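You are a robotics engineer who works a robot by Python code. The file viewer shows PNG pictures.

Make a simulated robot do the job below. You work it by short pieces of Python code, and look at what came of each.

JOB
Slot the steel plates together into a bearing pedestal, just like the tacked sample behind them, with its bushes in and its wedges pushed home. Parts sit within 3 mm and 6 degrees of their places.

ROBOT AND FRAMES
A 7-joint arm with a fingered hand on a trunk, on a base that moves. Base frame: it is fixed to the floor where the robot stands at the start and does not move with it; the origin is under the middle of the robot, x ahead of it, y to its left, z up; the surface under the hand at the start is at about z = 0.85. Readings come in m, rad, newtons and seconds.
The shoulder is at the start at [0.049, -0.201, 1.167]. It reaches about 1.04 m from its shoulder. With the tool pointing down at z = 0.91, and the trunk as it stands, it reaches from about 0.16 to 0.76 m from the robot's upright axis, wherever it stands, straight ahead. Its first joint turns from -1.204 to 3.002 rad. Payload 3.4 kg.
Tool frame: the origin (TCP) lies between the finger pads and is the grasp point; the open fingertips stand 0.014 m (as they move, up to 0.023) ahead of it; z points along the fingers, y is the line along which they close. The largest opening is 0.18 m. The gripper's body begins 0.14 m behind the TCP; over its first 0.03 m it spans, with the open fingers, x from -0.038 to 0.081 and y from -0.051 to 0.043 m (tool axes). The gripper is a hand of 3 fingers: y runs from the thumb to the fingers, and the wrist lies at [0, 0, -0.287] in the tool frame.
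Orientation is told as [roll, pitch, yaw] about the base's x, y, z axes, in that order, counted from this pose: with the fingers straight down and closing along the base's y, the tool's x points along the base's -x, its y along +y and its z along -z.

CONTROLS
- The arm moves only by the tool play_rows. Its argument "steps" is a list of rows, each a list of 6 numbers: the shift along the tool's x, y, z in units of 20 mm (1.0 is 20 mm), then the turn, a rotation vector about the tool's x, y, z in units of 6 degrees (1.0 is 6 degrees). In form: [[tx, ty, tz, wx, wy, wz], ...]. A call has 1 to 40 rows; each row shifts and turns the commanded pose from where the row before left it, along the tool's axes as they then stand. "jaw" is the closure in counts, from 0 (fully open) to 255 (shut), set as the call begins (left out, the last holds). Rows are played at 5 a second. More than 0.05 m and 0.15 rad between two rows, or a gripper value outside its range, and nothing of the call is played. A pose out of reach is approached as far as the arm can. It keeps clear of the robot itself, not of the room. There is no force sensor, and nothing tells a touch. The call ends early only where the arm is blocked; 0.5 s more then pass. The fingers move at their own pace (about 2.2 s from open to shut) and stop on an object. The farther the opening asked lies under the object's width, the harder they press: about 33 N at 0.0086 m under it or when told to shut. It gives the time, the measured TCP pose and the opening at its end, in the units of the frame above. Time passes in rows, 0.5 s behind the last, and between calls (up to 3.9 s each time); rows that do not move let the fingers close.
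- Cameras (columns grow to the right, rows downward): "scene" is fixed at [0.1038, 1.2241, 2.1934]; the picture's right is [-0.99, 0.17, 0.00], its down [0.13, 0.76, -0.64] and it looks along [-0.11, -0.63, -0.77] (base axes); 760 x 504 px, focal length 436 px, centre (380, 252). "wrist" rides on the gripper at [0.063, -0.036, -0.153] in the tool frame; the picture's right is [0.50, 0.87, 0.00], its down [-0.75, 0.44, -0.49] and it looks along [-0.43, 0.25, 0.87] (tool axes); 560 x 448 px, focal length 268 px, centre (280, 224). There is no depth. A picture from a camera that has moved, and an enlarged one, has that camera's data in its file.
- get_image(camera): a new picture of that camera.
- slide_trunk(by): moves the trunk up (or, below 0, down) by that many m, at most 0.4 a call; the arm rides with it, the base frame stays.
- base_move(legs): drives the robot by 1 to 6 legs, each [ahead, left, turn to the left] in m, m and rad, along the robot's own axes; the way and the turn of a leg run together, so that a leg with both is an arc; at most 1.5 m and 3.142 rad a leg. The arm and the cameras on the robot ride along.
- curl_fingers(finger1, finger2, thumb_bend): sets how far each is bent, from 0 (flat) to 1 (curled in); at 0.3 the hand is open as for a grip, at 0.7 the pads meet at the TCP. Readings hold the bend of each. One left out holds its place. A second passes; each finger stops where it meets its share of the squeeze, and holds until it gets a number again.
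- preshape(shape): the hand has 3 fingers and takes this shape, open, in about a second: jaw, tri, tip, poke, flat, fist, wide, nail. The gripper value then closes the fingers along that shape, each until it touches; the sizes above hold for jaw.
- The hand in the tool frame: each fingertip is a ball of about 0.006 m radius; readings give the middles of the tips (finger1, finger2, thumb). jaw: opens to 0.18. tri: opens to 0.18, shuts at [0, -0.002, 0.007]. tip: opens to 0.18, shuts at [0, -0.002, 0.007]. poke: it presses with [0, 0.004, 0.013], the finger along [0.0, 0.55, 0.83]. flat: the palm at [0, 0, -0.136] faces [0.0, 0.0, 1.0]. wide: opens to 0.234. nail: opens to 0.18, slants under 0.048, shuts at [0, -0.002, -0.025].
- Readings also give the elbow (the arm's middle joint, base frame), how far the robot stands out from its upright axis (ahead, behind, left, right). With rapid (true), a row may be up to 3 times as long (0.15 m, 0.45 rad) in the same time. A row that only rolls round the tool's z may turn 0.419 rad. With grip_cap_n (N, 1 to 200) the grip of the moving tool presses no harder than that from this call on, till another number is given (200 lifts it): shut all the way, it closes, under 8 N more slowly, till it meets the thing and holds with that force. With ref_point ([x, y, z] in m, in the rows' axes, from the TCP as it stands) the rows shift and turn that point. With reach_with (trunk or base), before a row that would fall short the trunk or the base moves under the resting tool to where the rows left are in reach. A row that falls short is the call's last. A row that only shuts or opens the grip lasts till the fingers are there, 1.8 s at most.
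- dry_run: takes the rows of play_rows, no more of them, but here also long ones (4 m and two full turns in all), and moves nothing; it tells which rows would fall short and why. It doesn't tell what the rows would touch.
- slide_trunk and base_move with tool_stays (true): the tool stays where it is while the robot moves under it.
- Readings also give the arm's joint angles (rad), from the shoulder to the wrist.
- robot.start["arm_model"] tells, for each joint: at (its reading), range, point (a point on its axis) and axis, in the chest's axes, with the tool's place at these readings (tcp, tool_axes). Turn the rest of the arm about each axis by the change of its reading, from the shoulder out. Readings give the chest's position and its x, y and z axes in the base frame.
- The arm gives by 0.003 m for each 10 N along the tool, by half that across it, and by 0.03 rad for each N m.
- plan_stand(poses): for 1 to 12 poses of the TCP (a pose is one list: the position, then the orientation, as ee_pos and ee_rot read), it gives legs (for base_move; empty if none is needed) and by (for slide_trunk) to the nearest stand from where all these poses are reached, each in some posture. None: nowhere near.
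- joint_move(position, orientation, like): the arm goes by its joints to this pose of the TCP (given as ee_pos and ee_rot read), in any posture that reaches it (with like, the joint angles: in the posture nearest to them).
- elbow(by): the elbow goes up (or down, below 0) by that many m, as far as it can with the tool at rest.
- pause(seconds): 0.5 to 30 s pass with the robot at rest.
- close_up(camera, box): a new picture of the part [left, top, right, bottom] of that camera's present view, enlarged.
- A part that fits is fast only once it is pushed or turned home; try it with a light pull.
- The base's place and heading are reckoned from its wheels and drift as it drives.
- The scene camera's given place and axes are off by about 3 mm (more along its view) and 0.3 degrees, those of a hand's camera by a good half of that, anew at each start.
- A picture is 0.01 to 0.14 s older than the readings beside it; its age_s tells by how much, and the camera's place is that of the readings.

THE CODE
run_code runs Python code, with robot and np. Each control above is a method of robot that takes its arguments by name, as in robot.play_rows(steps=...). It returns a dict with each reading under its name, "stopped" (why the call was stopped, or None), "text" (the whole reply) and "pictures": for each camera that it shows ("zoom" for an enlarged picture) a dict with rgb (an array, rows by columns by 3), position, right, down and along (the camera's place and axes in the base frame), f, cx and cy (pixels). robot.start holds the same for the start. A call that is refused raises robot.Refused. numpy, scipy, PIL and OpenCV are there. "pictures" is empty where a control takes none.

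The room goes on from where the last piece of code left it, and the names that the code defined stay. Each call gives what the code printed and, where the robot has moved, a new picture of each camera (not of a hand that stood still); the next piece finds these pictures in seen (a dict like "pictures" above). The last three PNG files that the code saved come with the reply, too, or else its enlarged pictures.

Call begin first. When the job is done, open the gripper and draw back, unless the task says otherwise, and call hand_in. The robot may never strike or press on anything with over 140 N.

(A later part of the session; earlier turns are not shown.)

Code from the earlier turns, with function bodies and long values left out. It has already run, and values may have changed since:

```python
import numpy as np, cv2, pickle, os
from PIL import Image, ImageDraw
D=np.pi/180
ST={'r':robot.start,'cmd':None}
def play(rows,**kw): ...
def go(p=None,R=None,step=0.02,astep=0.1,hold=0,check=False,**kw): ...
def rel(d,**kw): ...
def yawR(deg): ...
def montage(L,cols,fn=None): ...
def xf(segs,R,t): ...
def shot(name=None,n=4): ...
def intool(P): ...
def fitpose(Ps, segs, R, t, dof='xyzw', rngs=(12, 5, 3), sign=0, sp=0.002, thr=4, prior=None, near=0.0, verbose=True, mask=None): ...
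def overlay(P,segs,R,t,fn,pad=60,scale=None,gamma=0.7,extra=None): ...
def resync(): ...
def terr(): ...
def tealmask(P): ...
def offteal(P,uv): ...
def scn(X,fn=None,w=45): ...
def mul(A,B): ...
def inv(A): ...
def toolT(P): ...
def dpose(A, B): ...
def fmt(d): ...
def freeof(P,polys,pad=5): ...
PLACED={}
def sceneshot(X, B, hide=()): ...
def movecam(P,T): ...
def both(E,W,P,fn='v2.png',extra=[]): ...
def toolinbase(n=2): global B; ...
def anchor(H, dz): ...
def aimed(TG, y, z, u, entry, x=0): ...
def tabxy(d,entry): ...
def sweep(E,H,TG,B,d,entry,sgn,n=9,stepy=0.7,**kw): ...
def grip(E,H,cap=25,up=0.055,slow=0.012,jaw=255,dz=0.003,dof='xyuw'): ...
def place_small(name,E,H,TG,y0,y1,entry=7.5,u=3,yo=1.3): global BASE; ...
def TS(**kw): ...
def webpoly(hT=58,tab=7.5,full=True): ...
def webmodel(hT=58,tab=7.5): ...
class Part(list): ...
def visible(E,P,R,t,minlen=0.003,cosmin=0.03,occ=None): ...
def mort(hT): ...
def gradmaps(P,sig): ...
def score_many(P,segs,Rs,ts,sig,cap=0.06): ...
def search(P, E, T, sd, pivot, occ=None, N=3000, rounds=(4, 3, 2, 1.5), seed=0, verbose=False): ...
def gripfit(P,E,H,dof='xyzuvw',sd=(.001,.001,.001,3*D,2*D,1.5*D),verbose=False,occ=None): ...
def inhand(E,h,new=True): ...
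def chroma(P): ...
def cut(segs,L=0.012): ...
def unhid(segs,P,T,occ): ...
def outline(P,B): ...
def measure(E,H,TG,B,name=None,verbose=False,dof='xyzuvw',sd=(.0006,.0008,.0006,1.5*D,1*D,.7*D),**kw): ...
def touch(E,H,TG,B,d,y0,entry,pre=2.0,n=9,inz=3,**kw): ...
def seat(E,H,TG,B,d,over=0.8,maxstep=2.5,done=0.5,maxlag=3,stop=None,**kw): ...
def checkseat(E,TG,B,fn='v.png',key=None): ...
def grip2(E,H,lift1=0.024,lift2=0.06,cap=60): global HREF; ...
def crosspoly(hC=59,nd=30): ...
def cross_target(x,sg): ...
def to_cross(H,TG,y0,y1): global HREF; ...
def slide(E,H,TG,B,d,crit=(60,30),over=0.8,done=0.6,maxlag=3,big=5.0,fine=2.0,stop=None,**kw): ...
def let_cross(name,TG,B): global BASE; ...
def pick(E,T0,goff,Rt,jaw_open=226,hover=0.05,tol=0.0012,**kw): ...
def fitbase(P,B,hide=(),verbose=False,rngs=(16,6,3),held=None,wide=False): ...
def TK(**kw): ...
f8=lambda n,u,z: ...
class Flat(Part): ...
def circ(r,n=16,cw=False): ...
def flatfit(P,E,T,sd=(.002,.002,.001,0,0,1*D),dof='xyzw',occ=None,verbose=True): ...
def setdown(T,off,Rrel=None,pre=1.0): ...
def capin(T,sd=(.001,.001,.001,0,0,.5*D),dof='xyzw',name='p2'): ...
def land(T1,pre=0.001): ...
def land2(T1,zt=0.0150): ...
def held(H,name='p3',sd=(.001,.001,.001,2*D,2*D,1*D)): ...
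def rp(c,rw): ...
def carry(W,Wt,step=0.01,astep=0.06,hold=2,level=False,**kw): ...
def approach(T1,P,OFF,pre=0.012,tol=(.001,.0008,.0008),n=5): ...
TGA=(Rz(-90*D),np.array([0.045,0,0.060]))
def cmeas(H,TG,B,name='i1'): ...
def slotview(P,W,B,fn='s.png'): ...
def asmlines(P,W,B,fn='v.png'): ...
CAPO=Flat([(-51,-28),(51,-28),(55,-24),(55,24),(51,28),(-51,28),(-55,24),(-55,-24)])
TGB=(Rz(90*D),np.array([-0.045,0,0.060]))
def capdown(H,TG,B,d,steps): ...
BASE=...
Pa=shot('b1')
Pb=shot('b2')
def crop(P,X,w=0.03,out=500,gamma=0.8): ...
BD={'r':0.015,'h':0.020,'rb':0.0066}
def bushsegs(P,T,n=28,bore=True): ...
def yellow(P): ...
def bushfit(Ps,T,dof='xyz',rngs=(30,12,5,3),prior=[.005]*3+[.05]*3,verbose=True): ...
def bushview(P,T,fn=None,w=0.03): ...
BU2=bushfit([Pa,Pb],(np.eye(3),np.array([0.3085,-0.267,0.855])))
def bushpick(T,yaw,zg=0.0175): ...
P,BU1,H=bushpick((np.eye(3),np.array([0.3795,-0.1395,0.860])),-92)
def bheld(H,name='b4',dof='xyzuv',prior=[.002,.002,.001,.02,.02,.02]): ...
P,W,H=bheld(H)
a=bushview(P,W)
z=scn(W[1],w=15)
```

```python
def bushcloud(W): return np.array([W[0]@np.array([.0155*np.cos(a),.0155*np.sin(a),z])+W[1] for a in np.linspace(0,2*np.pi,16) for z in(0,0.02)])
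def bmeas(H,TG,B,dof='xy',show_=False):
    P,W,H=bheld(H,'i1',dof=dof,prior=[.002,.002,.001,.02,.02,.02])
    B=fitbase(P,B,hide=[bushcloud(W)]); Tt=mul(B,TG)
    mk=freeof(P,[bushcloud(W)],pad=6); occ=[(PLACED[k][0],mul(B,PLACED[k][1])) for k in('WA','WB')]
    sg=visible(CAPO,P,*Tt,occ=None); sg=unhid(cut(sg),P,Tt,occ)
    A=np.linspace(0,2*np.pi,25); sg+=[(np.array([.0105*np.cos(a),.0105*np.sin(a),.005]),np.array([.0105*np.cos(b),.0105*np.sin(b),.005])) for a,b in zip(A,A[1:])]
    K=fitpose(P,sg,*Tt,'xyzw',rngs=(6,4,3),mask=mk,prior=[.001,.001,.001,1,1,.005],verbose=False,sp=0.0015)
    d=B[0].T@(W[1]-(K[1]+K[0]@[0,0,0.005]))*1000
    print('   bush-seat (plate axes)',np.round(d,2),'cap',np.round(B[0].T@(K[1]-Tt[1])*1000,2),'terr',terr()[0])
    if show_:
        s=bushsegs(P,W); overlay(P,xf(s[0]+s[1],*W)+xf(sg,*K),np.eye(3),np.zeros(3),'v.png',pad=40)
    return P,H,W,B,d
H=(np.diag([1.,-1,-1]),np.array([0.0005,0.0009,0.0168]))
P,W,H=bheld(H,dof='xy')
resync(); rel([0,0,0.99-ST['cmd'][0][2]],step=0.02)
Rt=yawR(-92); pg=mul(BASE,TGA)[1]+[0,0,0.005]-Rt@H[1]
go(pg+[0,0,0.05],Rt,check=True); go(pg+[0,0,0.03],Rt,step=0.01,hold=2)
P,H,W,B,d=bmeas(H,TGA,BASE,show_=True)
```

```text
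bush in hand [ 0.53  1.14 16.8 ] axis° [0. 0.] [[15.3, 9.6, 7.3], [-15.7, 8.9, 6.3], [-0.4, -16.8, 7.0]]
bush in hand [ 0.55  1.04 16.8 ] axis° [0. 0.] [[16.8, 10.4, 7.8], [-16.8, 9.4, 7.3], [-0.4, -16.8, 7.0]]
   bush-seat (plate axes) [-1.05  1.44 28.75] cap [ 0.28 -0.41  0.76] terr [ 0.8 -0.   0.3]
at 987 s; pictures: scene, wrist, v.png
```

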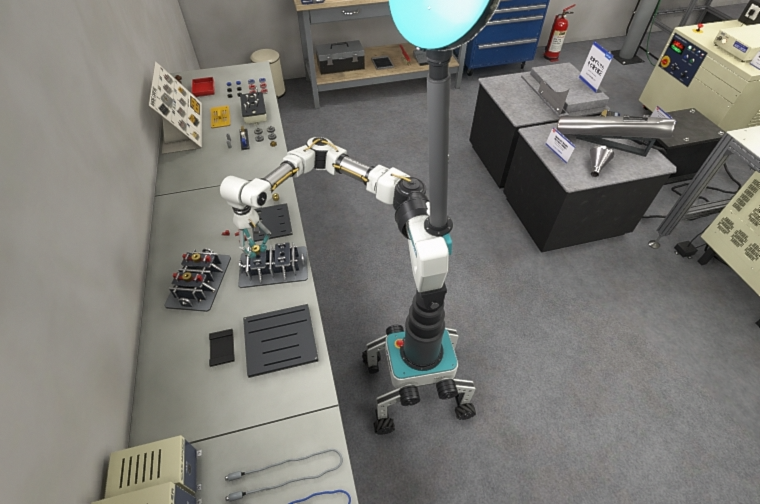

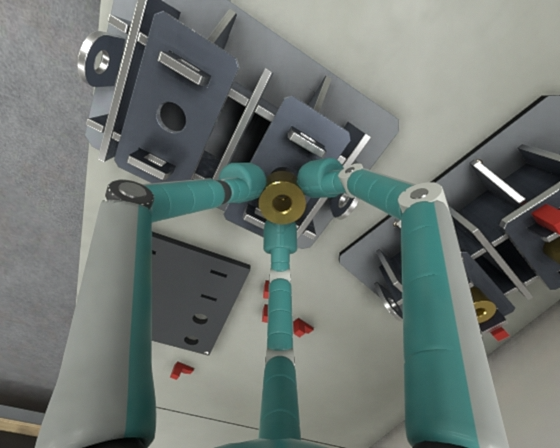

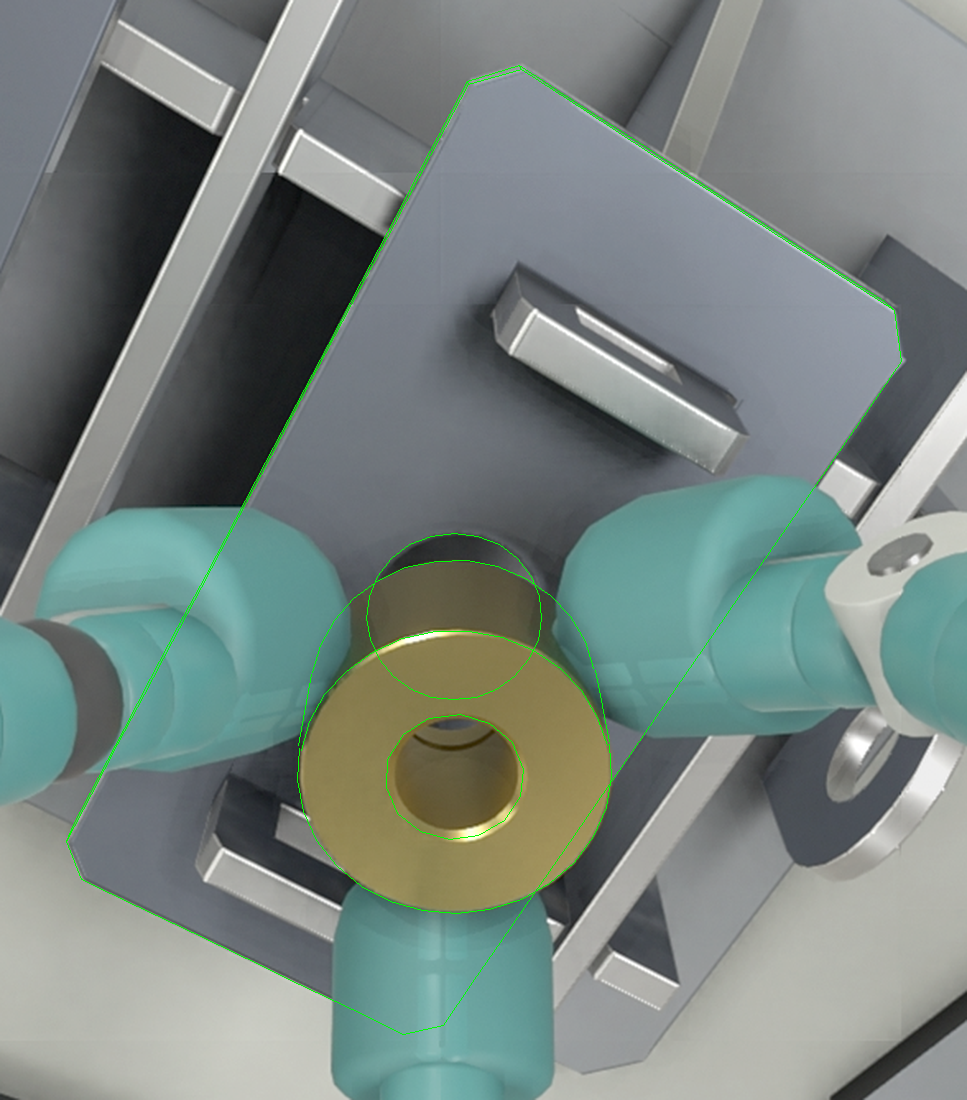

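```python
def bstep(H,TG,B,d,z,g=0.8,step=0.003,**kw):
    rel(B[0]@np.array([-d[0]*g,-d[1]*g,z-d[2]])/1000,step=step,hold=2); return bmeas(H,TG,B,**kw)
P,H,W,B,d=bstep(H,TGA,B,d,12)
P,H,W,B,d=bstep(H,TGA,B,d,7.5,step=0.0015)
for i in range(2):
    if abs(d[:2]).max()<0.5: break
    P,H,W,B,d=bstep(H,TGA,B,d,7,g=0.7,step=0.001)
P,H,W,B,d=bstep(H,TGA,B,d,3.0,g=0.5,step=0.001,show_=True)
z=scn(W[1],'z.png',18)
```

```text
bush in hand [ 0.87  0.96 16.8 ] axis° [0. 0.] [[16.7, 8.6, 7.7], [-15.1, 10.0, 6.4], [-0.4, -16.8, 7.0]]
   bush-seat (plate axes) [ 0.88 -1.1  11.84] cap [ 0.29 -0.36  0.89] terr [-0.5 -0.7  0.1]
bush in hand [ 0.67  0.99 16.8 ] axis° [0. 0.] [[15.2, 10.0, 6.4], [-15.3, 9.1, 6.7], [-0.4, -16.8, 7.0]]
   bush-seat (plate axes) [-0.26  0.19  9.08] cap [ 0.29 -0.44  0.77] terr [-0.8 -1.   1.7]
bush in hand [ 0.65  0.85 16.8 ] axis° [0. 0.] [[15.2, 10.0, 6.4], [-15.3, 9.1, 6.7], [-0.4, -16.8, 7.0]]
   bush-seat (plate axes) [-0.51  0.64  2.84] cap [ 0.31 -0.48  0.73] terr [-0.9  1.5  1. ]
at 992 s; pictures: scene, wrist, v.png, z.png
```

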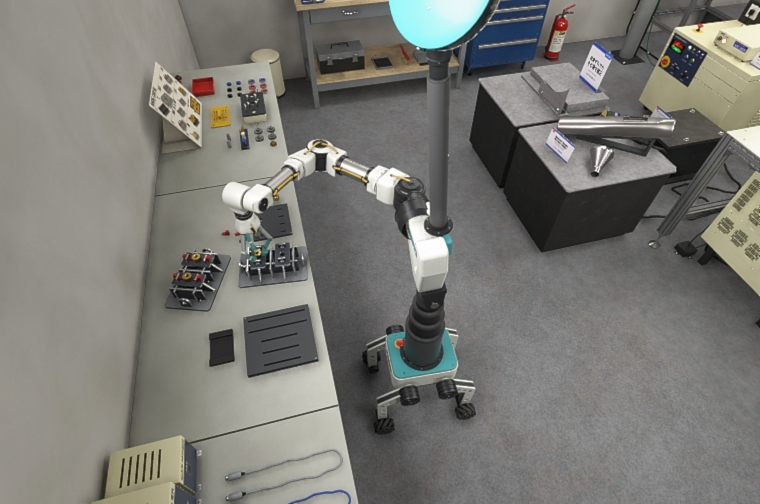

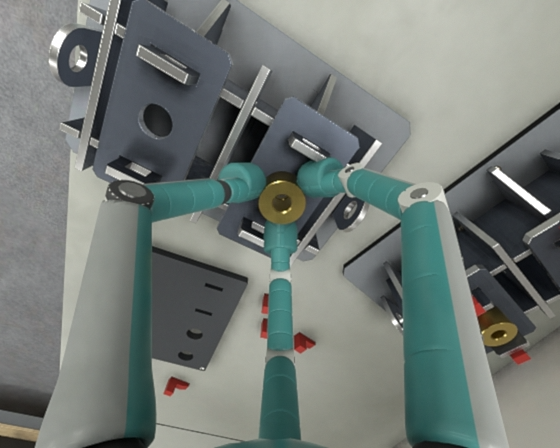

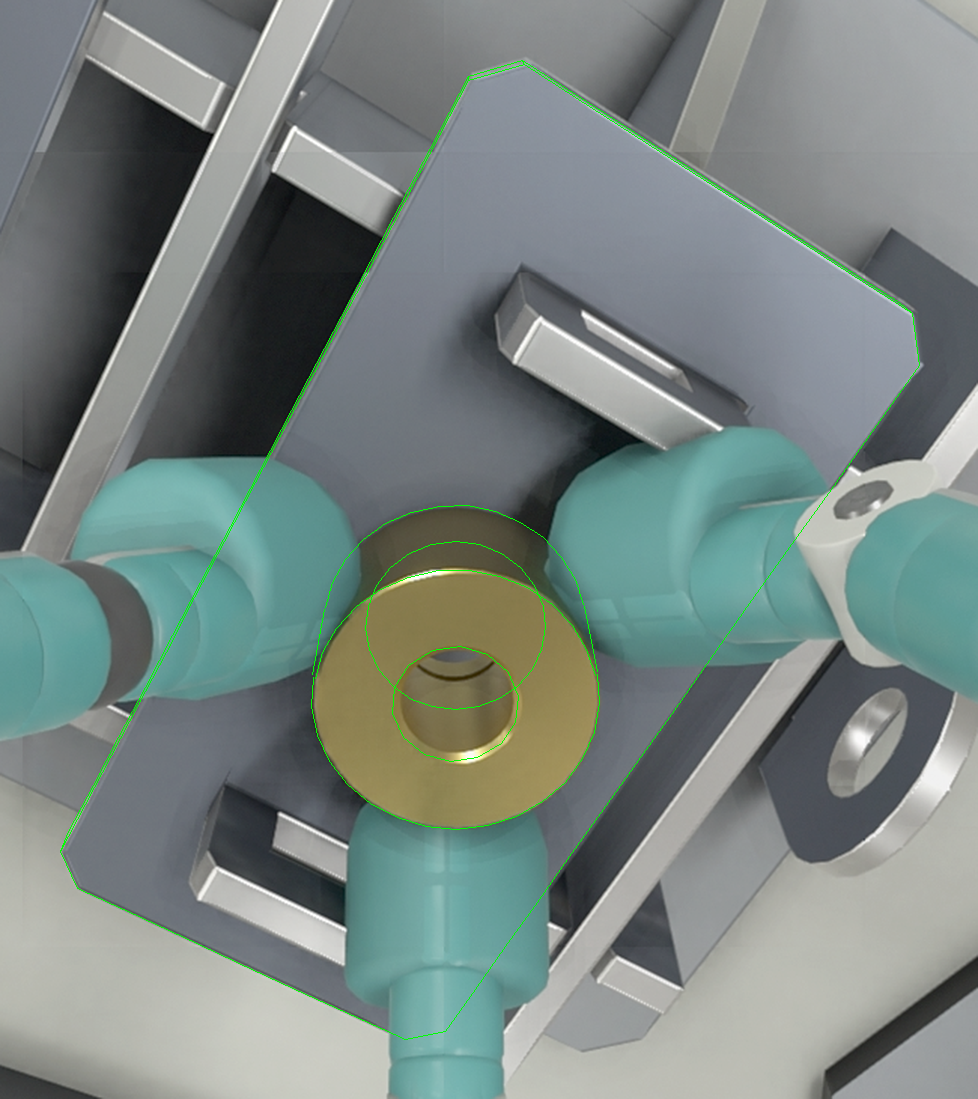

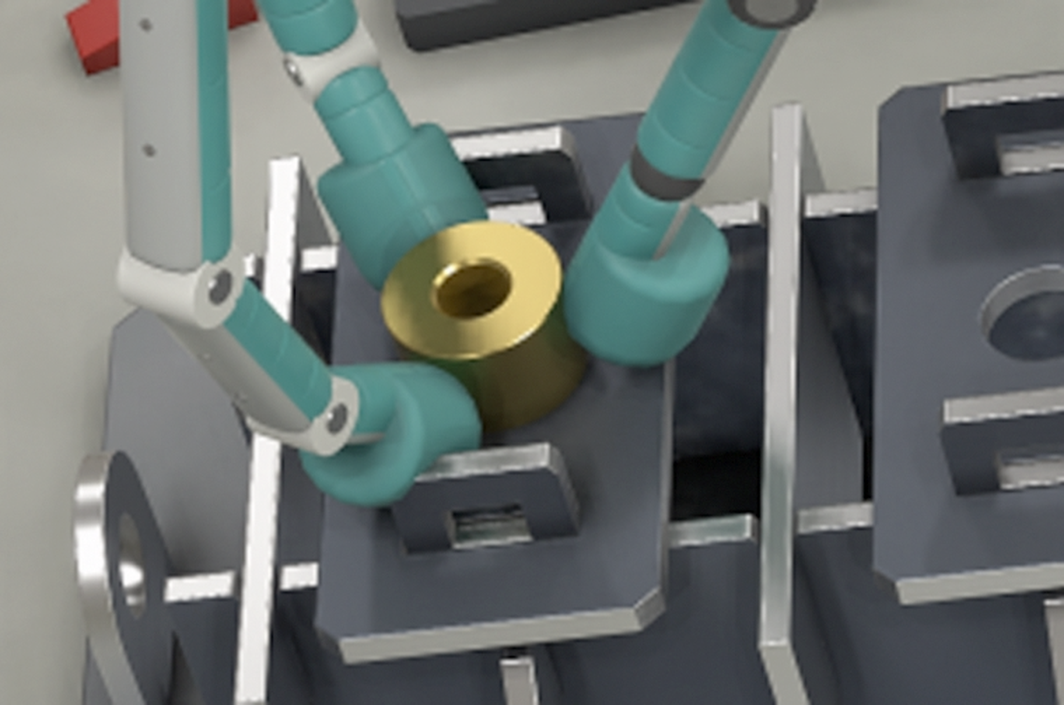

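```python
P,H,W,B,d=bstep(H,TGA,B,d,0.8,g=0.5,step=0.001)
P,H,W,B,d=bstep(H,TGA,B,d,-1.3,g=0.3,step=0.001,show_=True)
P_,W_,H_=bheld(H,dof='xyzuv')
z=scn(W[1],'z.png',18)
```

```text
bush in hand [ 0.61  0.53 16.8 ] axis° [0. 0.] [[15.2, 10.0, 6.4], [-15.3, 9.1, 6.7], [0.1, -16.7, 6.2]]
   bush-seat (plate axes) [-0.61  0.68  1.49] cap [ 0.27 -0.45  0.76] terr [-0.1  1.1  2.6]
bush in hand [-0.15  0.77 16.8 ] axis° [0. 0.] [[16.0, 8.5, 6.3], [-15.3, 9.1, 7.2], [0.1, -16.7, 6.2]]
   bush-seat (plate axes) [-0.25  0.12  0.59] cap [ 0.28 -0.44  0.78] terr [-0.6 -0.1  4.4]
bush in hand [-0.06  0.68 15.9 ] axis° [ 1.46 -0.91] [[16.0, 8.5, 6.3], [-15.3, 9.1, 7.2], [0.1, -16.7, 6.2]]
at 995 s; pictures: scene, wrist, v.png, z.png
```

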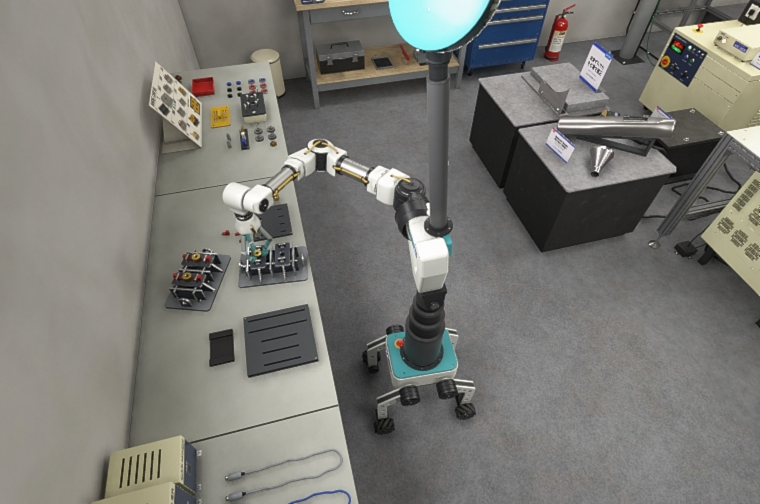

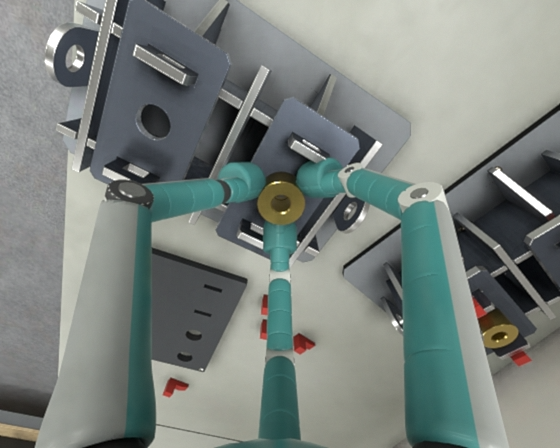

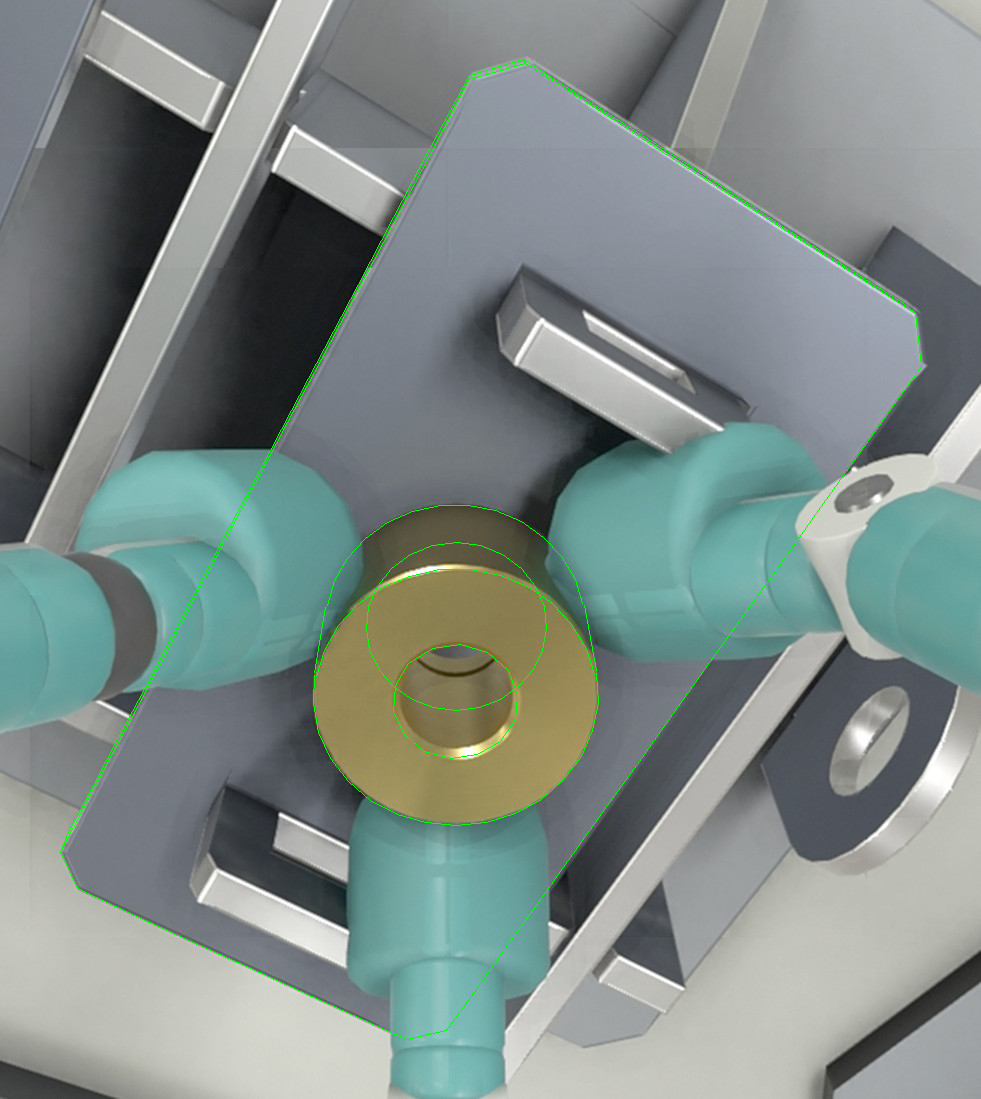

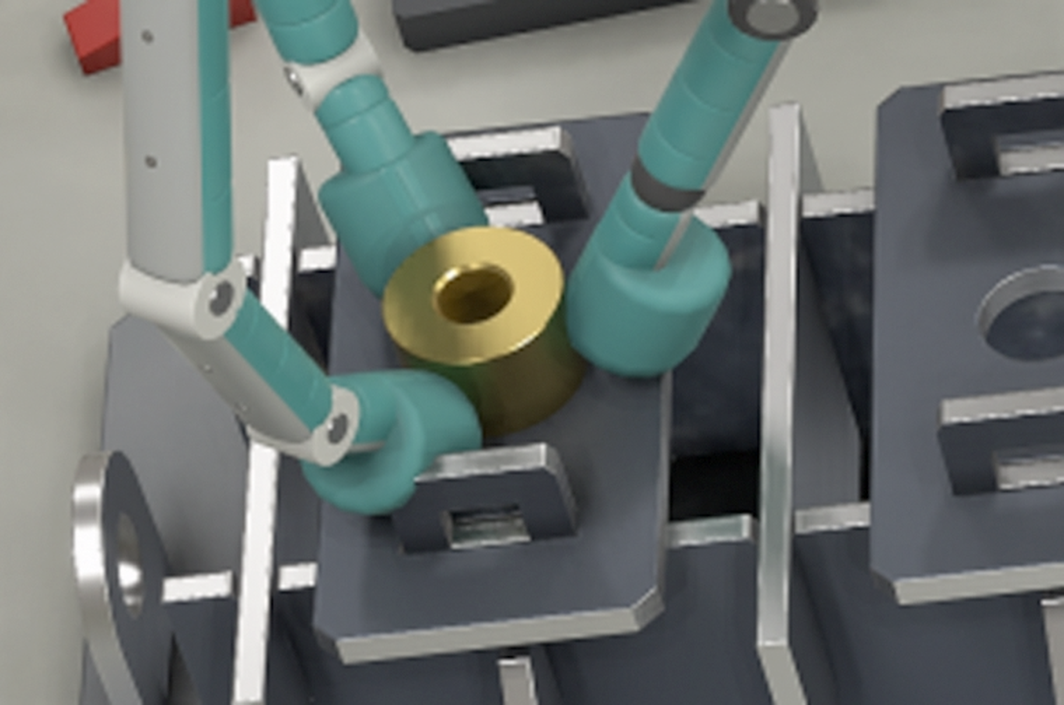

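```python
rel([0,0,0.003],step=0.001)
r=play([[0]*6]*3,jaw=204)
rel([0,0,0.022],step=0.004); rel([0,0,0.03],step=0.01,hold=1,jaw=100)
def bushcheck(TG,B,P,verbose=True):
    T0=mul(B,(np.eye(3),TG[1]+[0,0,0.005])); B=fitbase(P,B,hide=[bushcloud(T0)]); T0=mul(B,(np.eye(3),TG[1]+[0,0,0.005]))
    return B,T0
Pa=shot('b5'); Ba,Ta=bushcheck(TGA,B,Pa)
Wa=bushfit(Pa,Ta,'xyz',rngs=(10,5,3)); print('one view',fmt(dpose(Wa,Ta)))
z=scn(Ta[1],'z.png',18)
rel([0.0,-0.09,0.01],hold=2)
Pb=shot('b6'); Bb,Tb=bushcheck(TGA,Ba,Pb)
Wb=bushfit(Pb,Tb,'xyz',rngs=(10,5,3)); print('one view',fmt(dpose(Wb,Tb)))
W=bushfit([movecam(Pa,mul(Bb,inv(Ba))),Pb],Tb,'xyz',rngs=(10,5,3)); print('two views',fmt(dpose(W,Tb)))
montage([bushview(Pa,Ta),bushview(Pb,Tb)],2,'m.png')
```

```text
fit d(mm) [ 0.05 -0.03 -0.07] turn° [0. 0. 0.] n [80, 47] inl 0.68 med 0.63
one view mm [ 0.11 -0.55  0.83] deg [0. 0. 0.]
fit d(mm) [-0.   -0.01  0.06] turn° [0. 0. 0.] n [80, 54] inl 0.91 med 0.45
one view mm [-0.12 -0.33  2.47] deg [0. 0. 0.]
fit d(mm) [ 0.01 -0.01  0.06] turn° [0. 0. 0.] n [80, 80, 47, 54] inl 0.77 med 0.63
two views mm [-0.07 -0.27  2.04] deg [0. 0. 0.]
at 1001 s; pictures: scene, wrist, z.png, m.png
```

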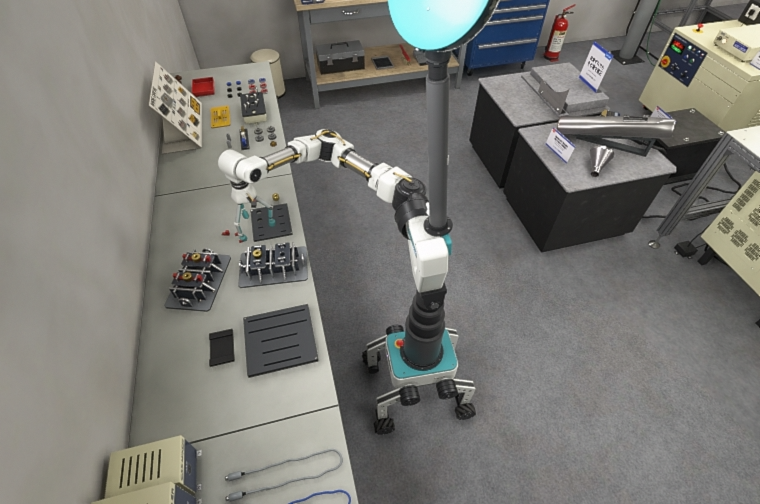

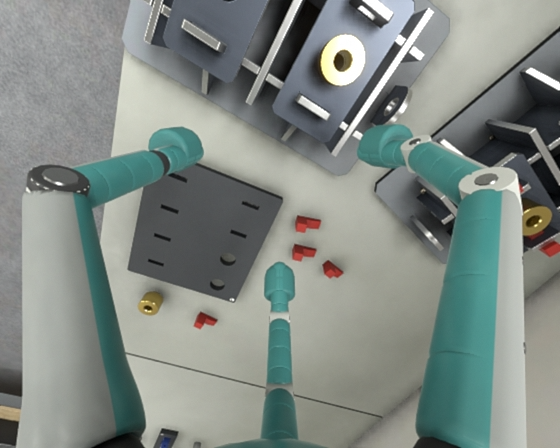

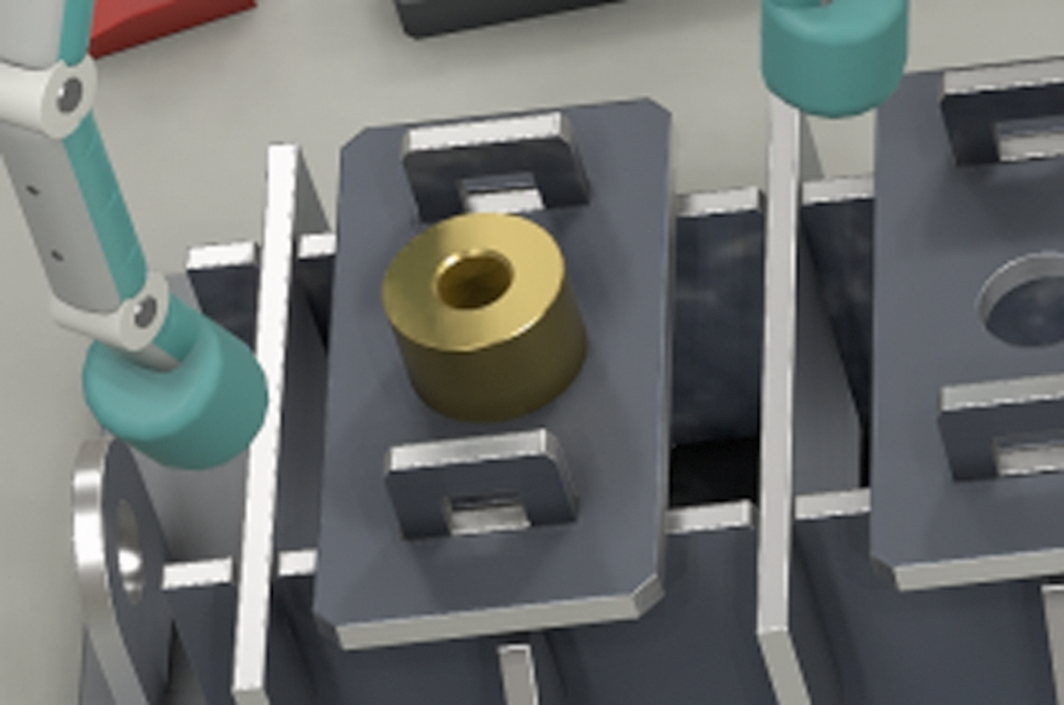

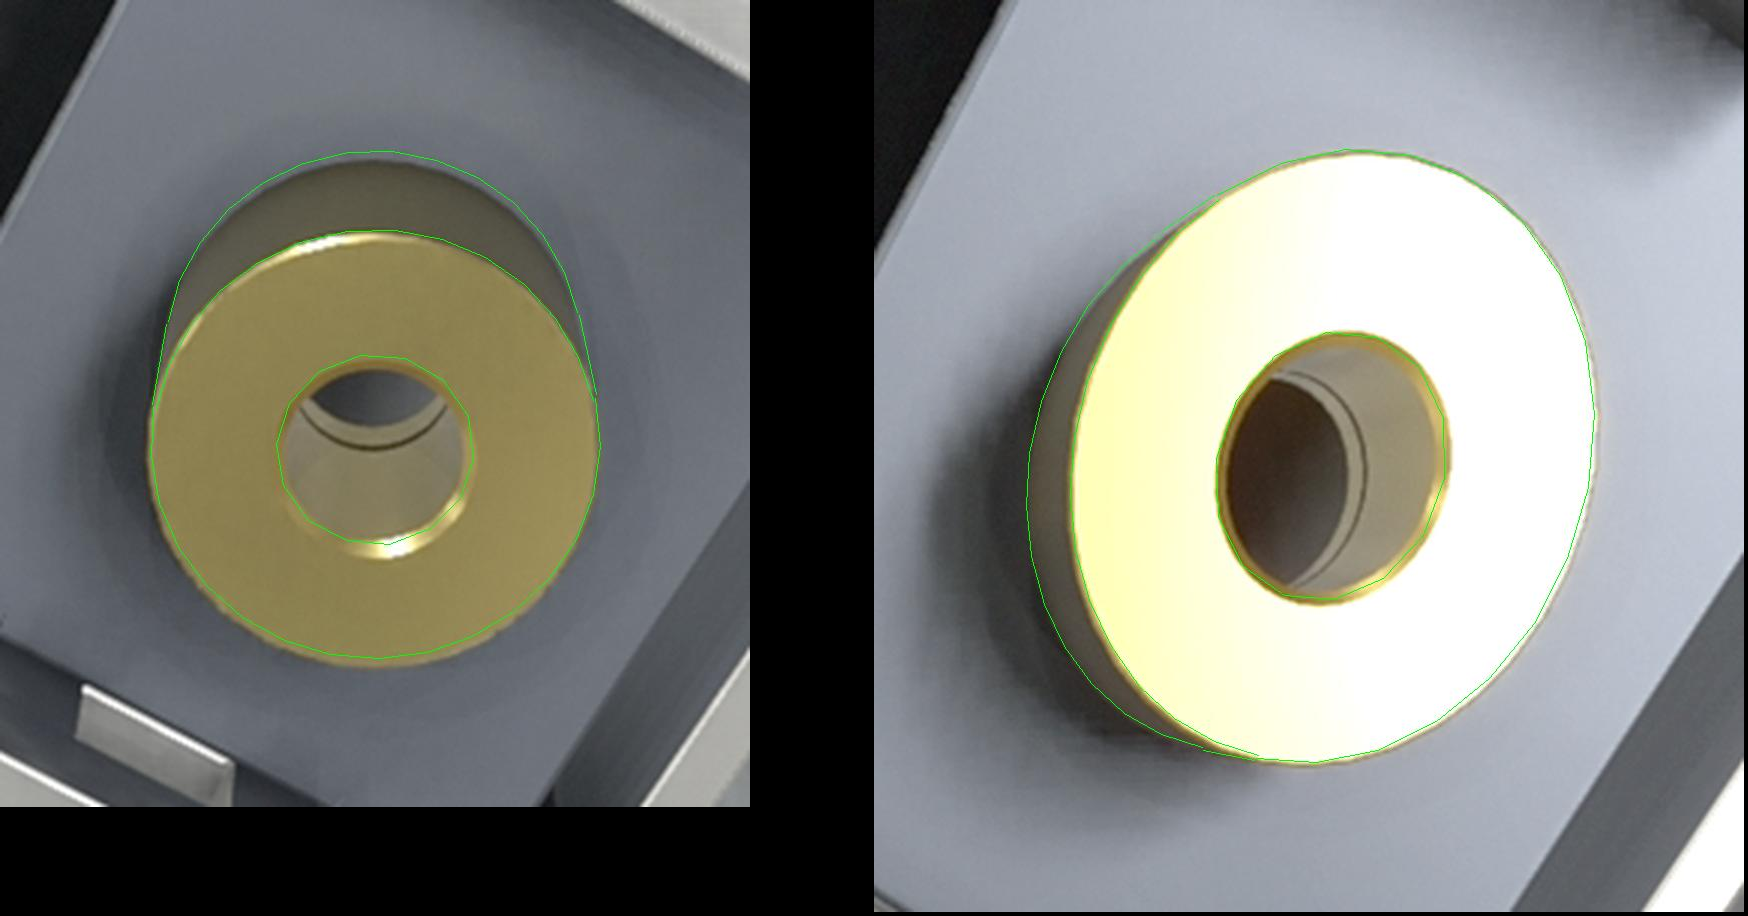

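```python
za=scn(Ta[1],w=14); zs=scn([0.60,0.09,0.93],w=14); zt=scn([0.63,0.18,0.93],w=14)
montage([za['rgb'],zs['rgb'],zt['rgb']],2,'m.png')
BASE=Bb
resync(); go([0.31,-0.2,0.99],yawR(-92),check=True)
P,BU2,H=bushpick((np.eye(3),np.array([0.308,-0.267,0.8535])),-92)
bushview(P,BU2,'v.png')
```

```text
bush in tool [-1.5  0.7 52.5] [ 0.309  -0.2665  0.8545]
bush in tool [ 0.1  0.1 29.5] [ 0.3079 -0.2665  0.8545]
bush in tool [-1.   0.  18.9] [ 0.3086 -0.2657  0.8545]
at 1009 s; pictures: scene, wrist, m.png, v.png
```

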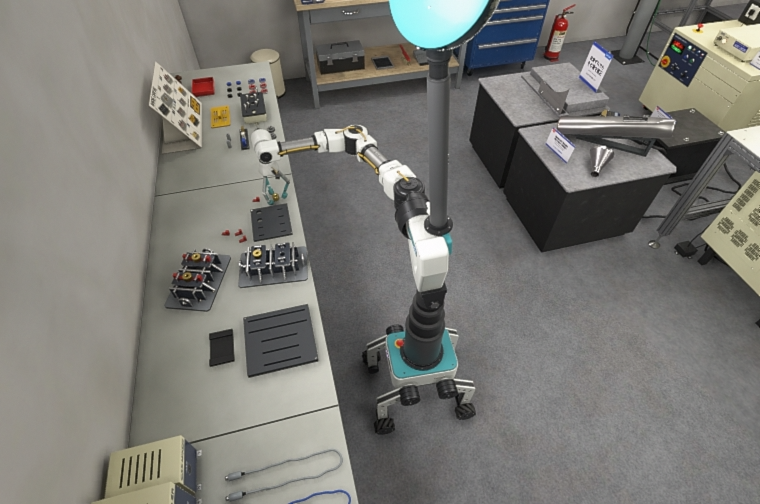

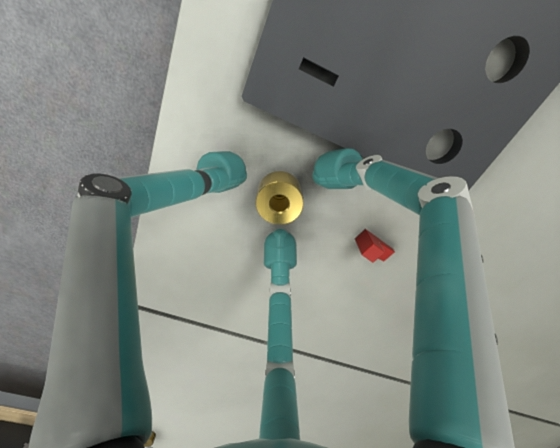

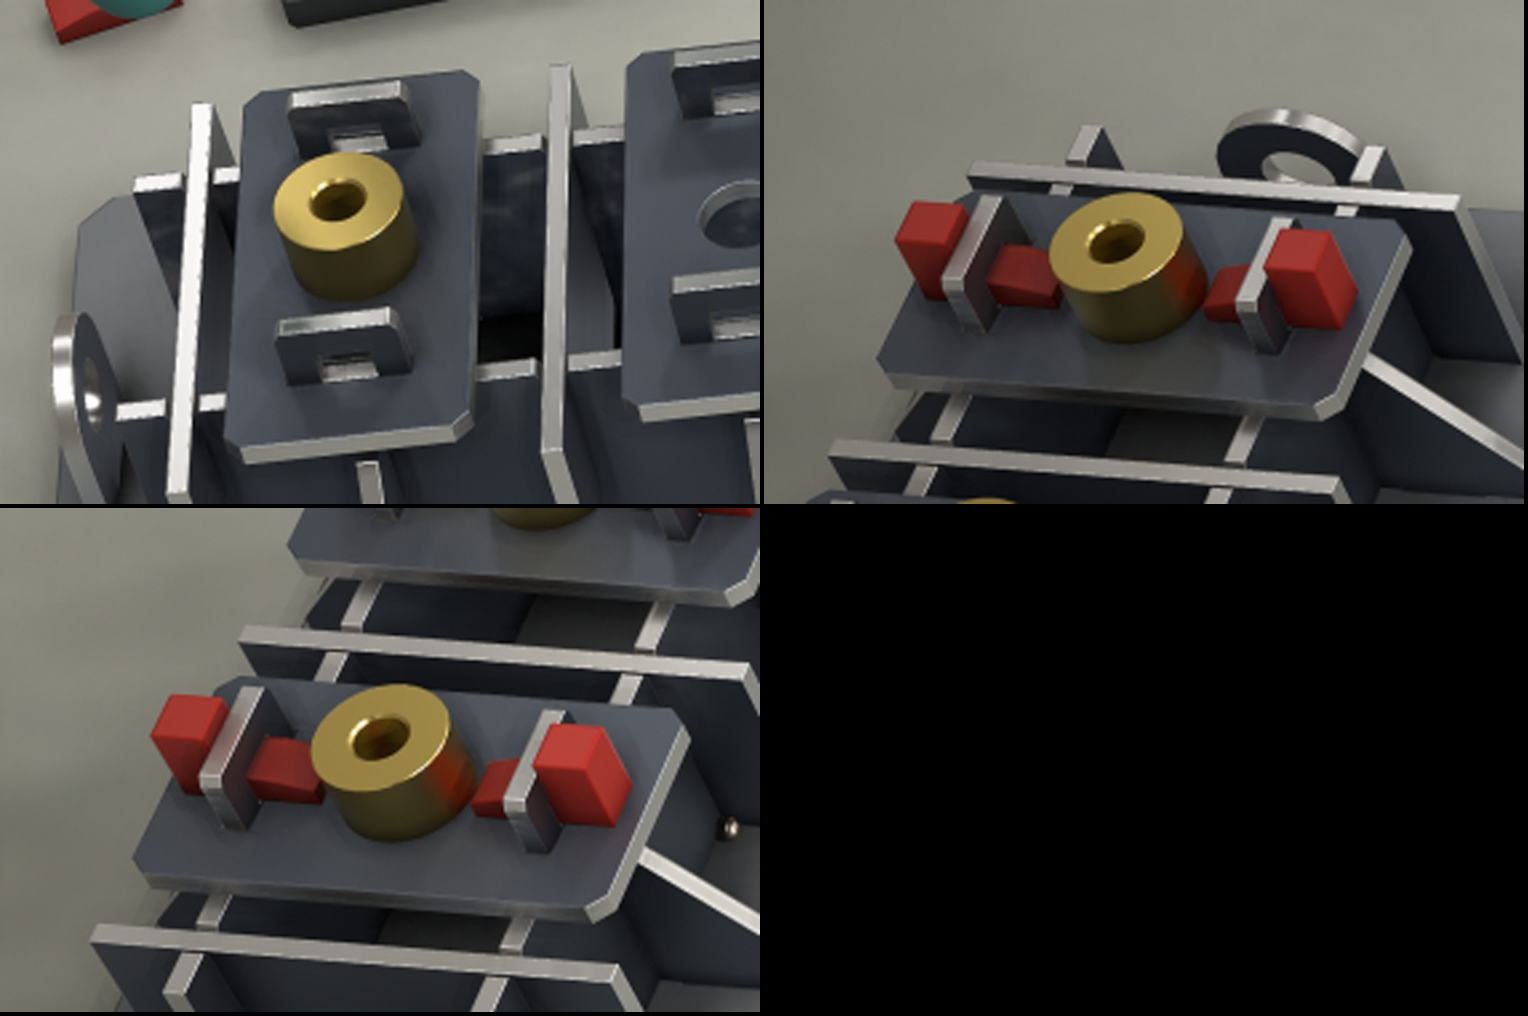

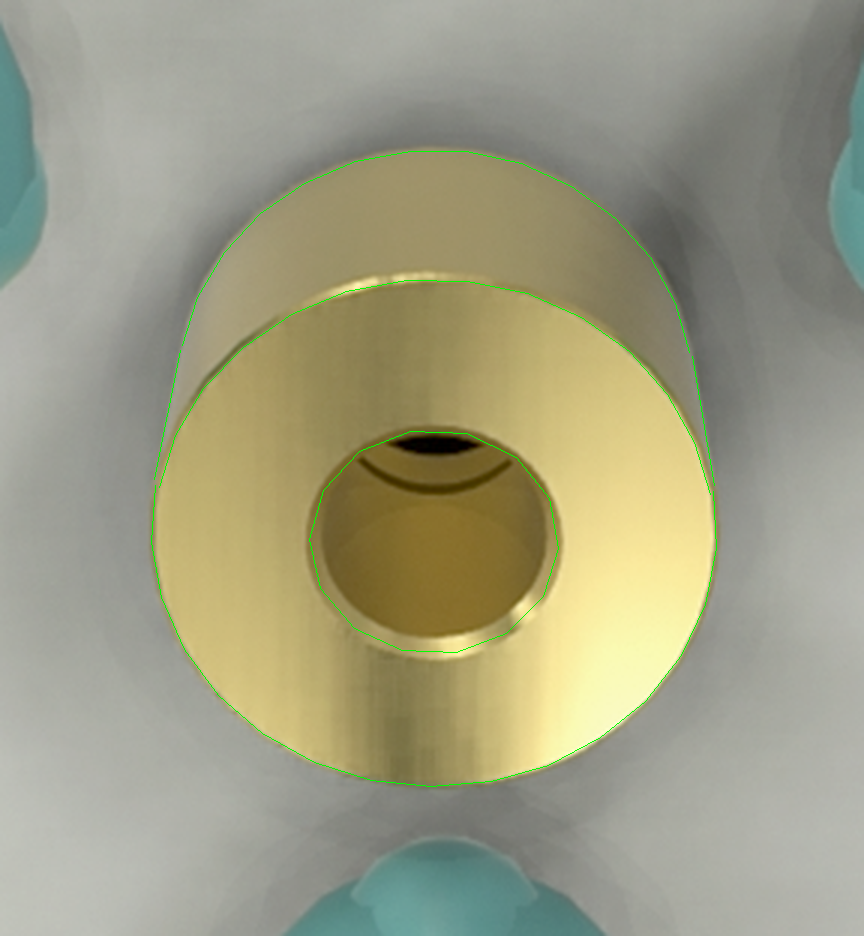

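```python
rel([0,0,-0.0012],step=0.001)
r=play([[0]*6]*5,jaw=255,grip_cap_n=6); r=play([[0]*6]*3,jaw=255,grip_cap_n=15)
rel([0,0,0.012],step=0.003); rel([0,0,0.02],step=0.01,hold=2)
P,W,H=bheld((np.diag([1.,-1,-1]),np.array([0.000,0.0005,0.017])))
H=(np.diag([1.,-1,-1]),H[1])
resync(); rel([0,0,0.99-ST['cmd'][0][2]],step=0.02)
Rt=yawR(-92); pg=mul(BASE,TGB)[1]+[0,0,0.005]-Rt@H[1]
go(pg+[0,0,0.05],Rt,check=True); go(pg+[0,0,0.03],Rt,step=0.01,hold=2)
P,H,W,B,d=bmeas(H,TGB,BASE,show_=True)
```

```text
bush in hand [-0.1   0.87 15.44] axis° [-0.03  2.19] [[15.7, 10.5, 7.0], [-14.3, 9.9, 6.8], [-0.3, -17.6, 6.0]]
bush in hand [ 0.07  0.25 15.44] axis° [0. 0.] [[16.5, 10.1, 6.7], [-14.9, 9.6, 7.7], [0.1, -16.6, 7.2]]
   bush-seat (plate axes) [-4.05 -2.09 29.4 ] cap [-0.41  0.14  0.36] terr [-2.8 -2.7  1.3]
at 1022 s; pictures: scene, wrist, v.png
```

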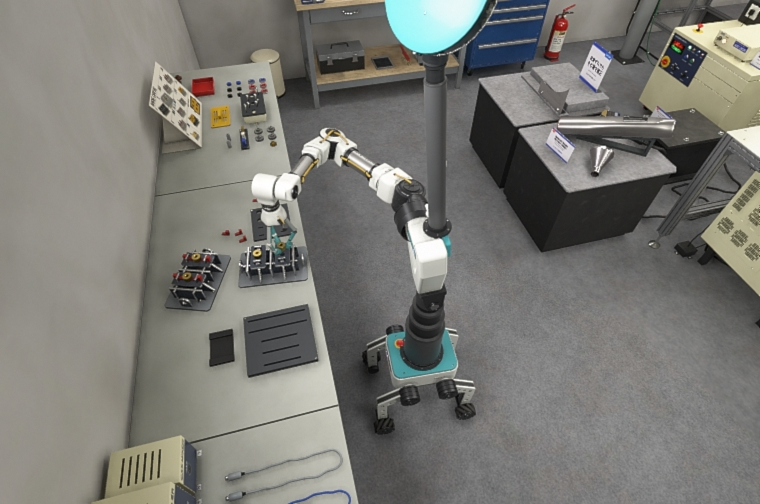

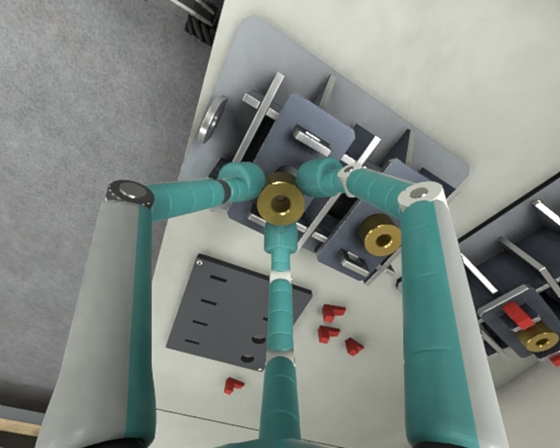

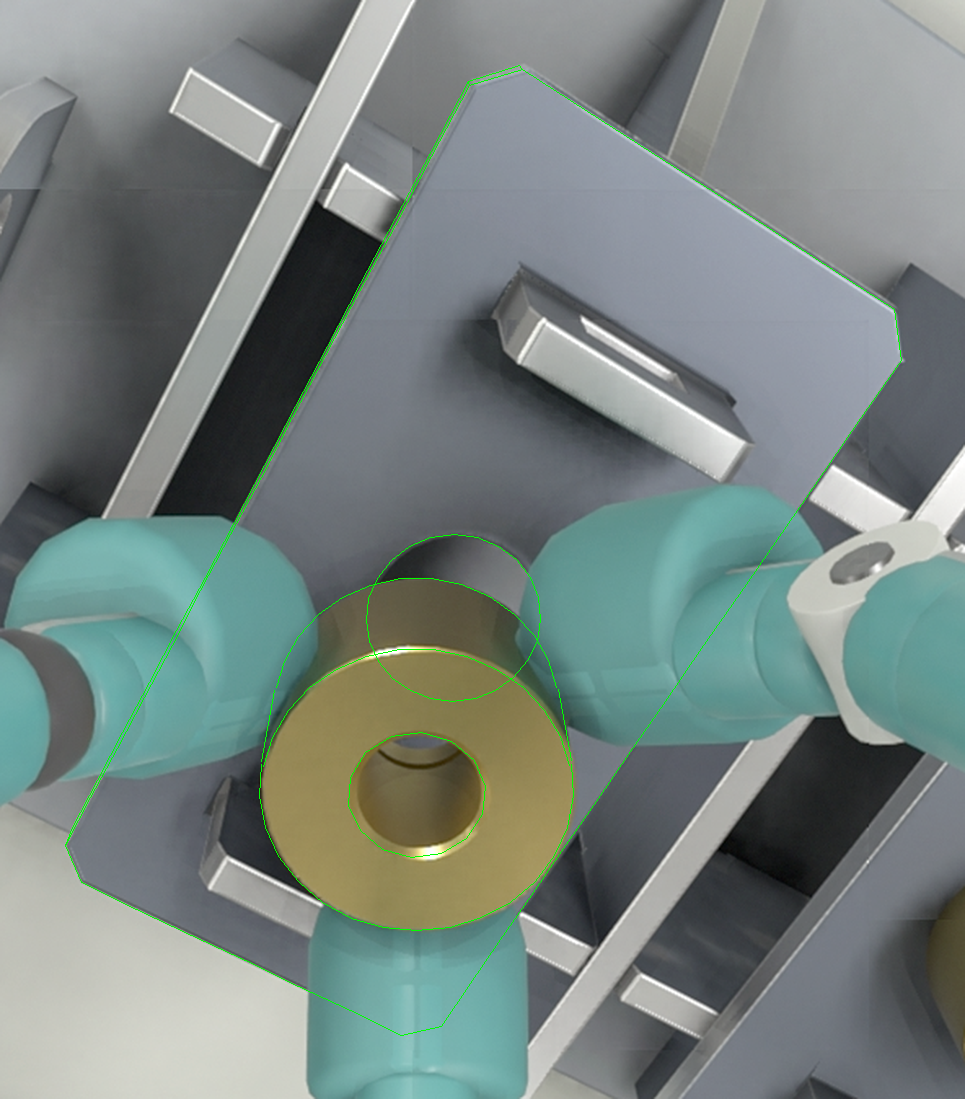

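```python
H=(H[0],np.array([H[1][0]-0.0005,H[1][1]+0.0003,0.0168]))
P,H,W,B,d=bmeas(H,TGB,B)
P,H,W,B,d=bstep(H,TGB,B,d,14,g=0.9)
P,H,W,B,d=bstep(H,TGB,B,d,8.5,step=0.0015)
for i in range(3):
    if abs(d[:2]).max()<0.55: break
    P,H,W,B,d=bstep(H,TGB,B,d,7.5,g=0.6,step=0.001)
P,H,W,B,d=bstep(H,TGB,B,d,3.5,g=0.5,step=0.001)
P,H,W,B,d=bstep(H,TGB,B,d,0.8,g=0.5,step=0.001,show_=True)
z=scn(W[1],'z.png',18)
```

```text
bush in hand [ 0.    0.66 16.8 ] axis° [0. 0.] [[16.5, 10.1, 6.7], [-14.9, 9.6, 7.7], [0.1, -16.6, 7.2]]
   bush-seat (plate axes) [-3.64 -2.16 28.04] cap [-0.42  0.14  0.37] terr [-2.8 -2.7  1.3]
bush in hand [-0.06  0.81 16.8 ] axis° [0. 0.] [[16.5, 10.1, 6.7], [-14.9, 9.6, 7.7], [0.1, -16.6, 7.2]]
   bush-seat (plate axes) [ 2.    1.36 13.22] cap [-0.41  0.06  0.28] terr [-0.1  0.1  0.5]
bush in hand [-0.23  0.79 16.8 ] axis° [0. 0.] [[15.8, 10.5, 6.8], [-14.9, 9.6, 7.7], [0.1, -16.6, 7.2]]
   bush-seat (plate axes) [0.26 0.27 8.88] cap [-0.4   0.03  0.23] terr [-2.4 -0.1 -1.2]
bush in hand [-0.13  0.85 16.8 ] axis° [0. 0.] [[15.8, 10.5, 6.8], [-14.9, 9.6, 7.7], [0.1, -16.6, 7.2]]
   bush-seat (plate axes) [0.35 0.37 3.52] cap [-0.4   0.04  0.3 ] terr [-0.5  0.4  0.2]
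bush in hand [-0.17  0.87 16.8 ] axis° [0. 0.] [[15.8, 10.5, 6.8], [-14.9, 9.6, 7.7], [0.1, -16.6, 7.2]]
   bush-seat (plate axes) [-0.13 -0.24  0.43] cap [-0.42  0.02  0.24] terr [-2.  -0.1 -0.1]
at 1027 s; pictures: scene, wrist, v.png, z.png
```

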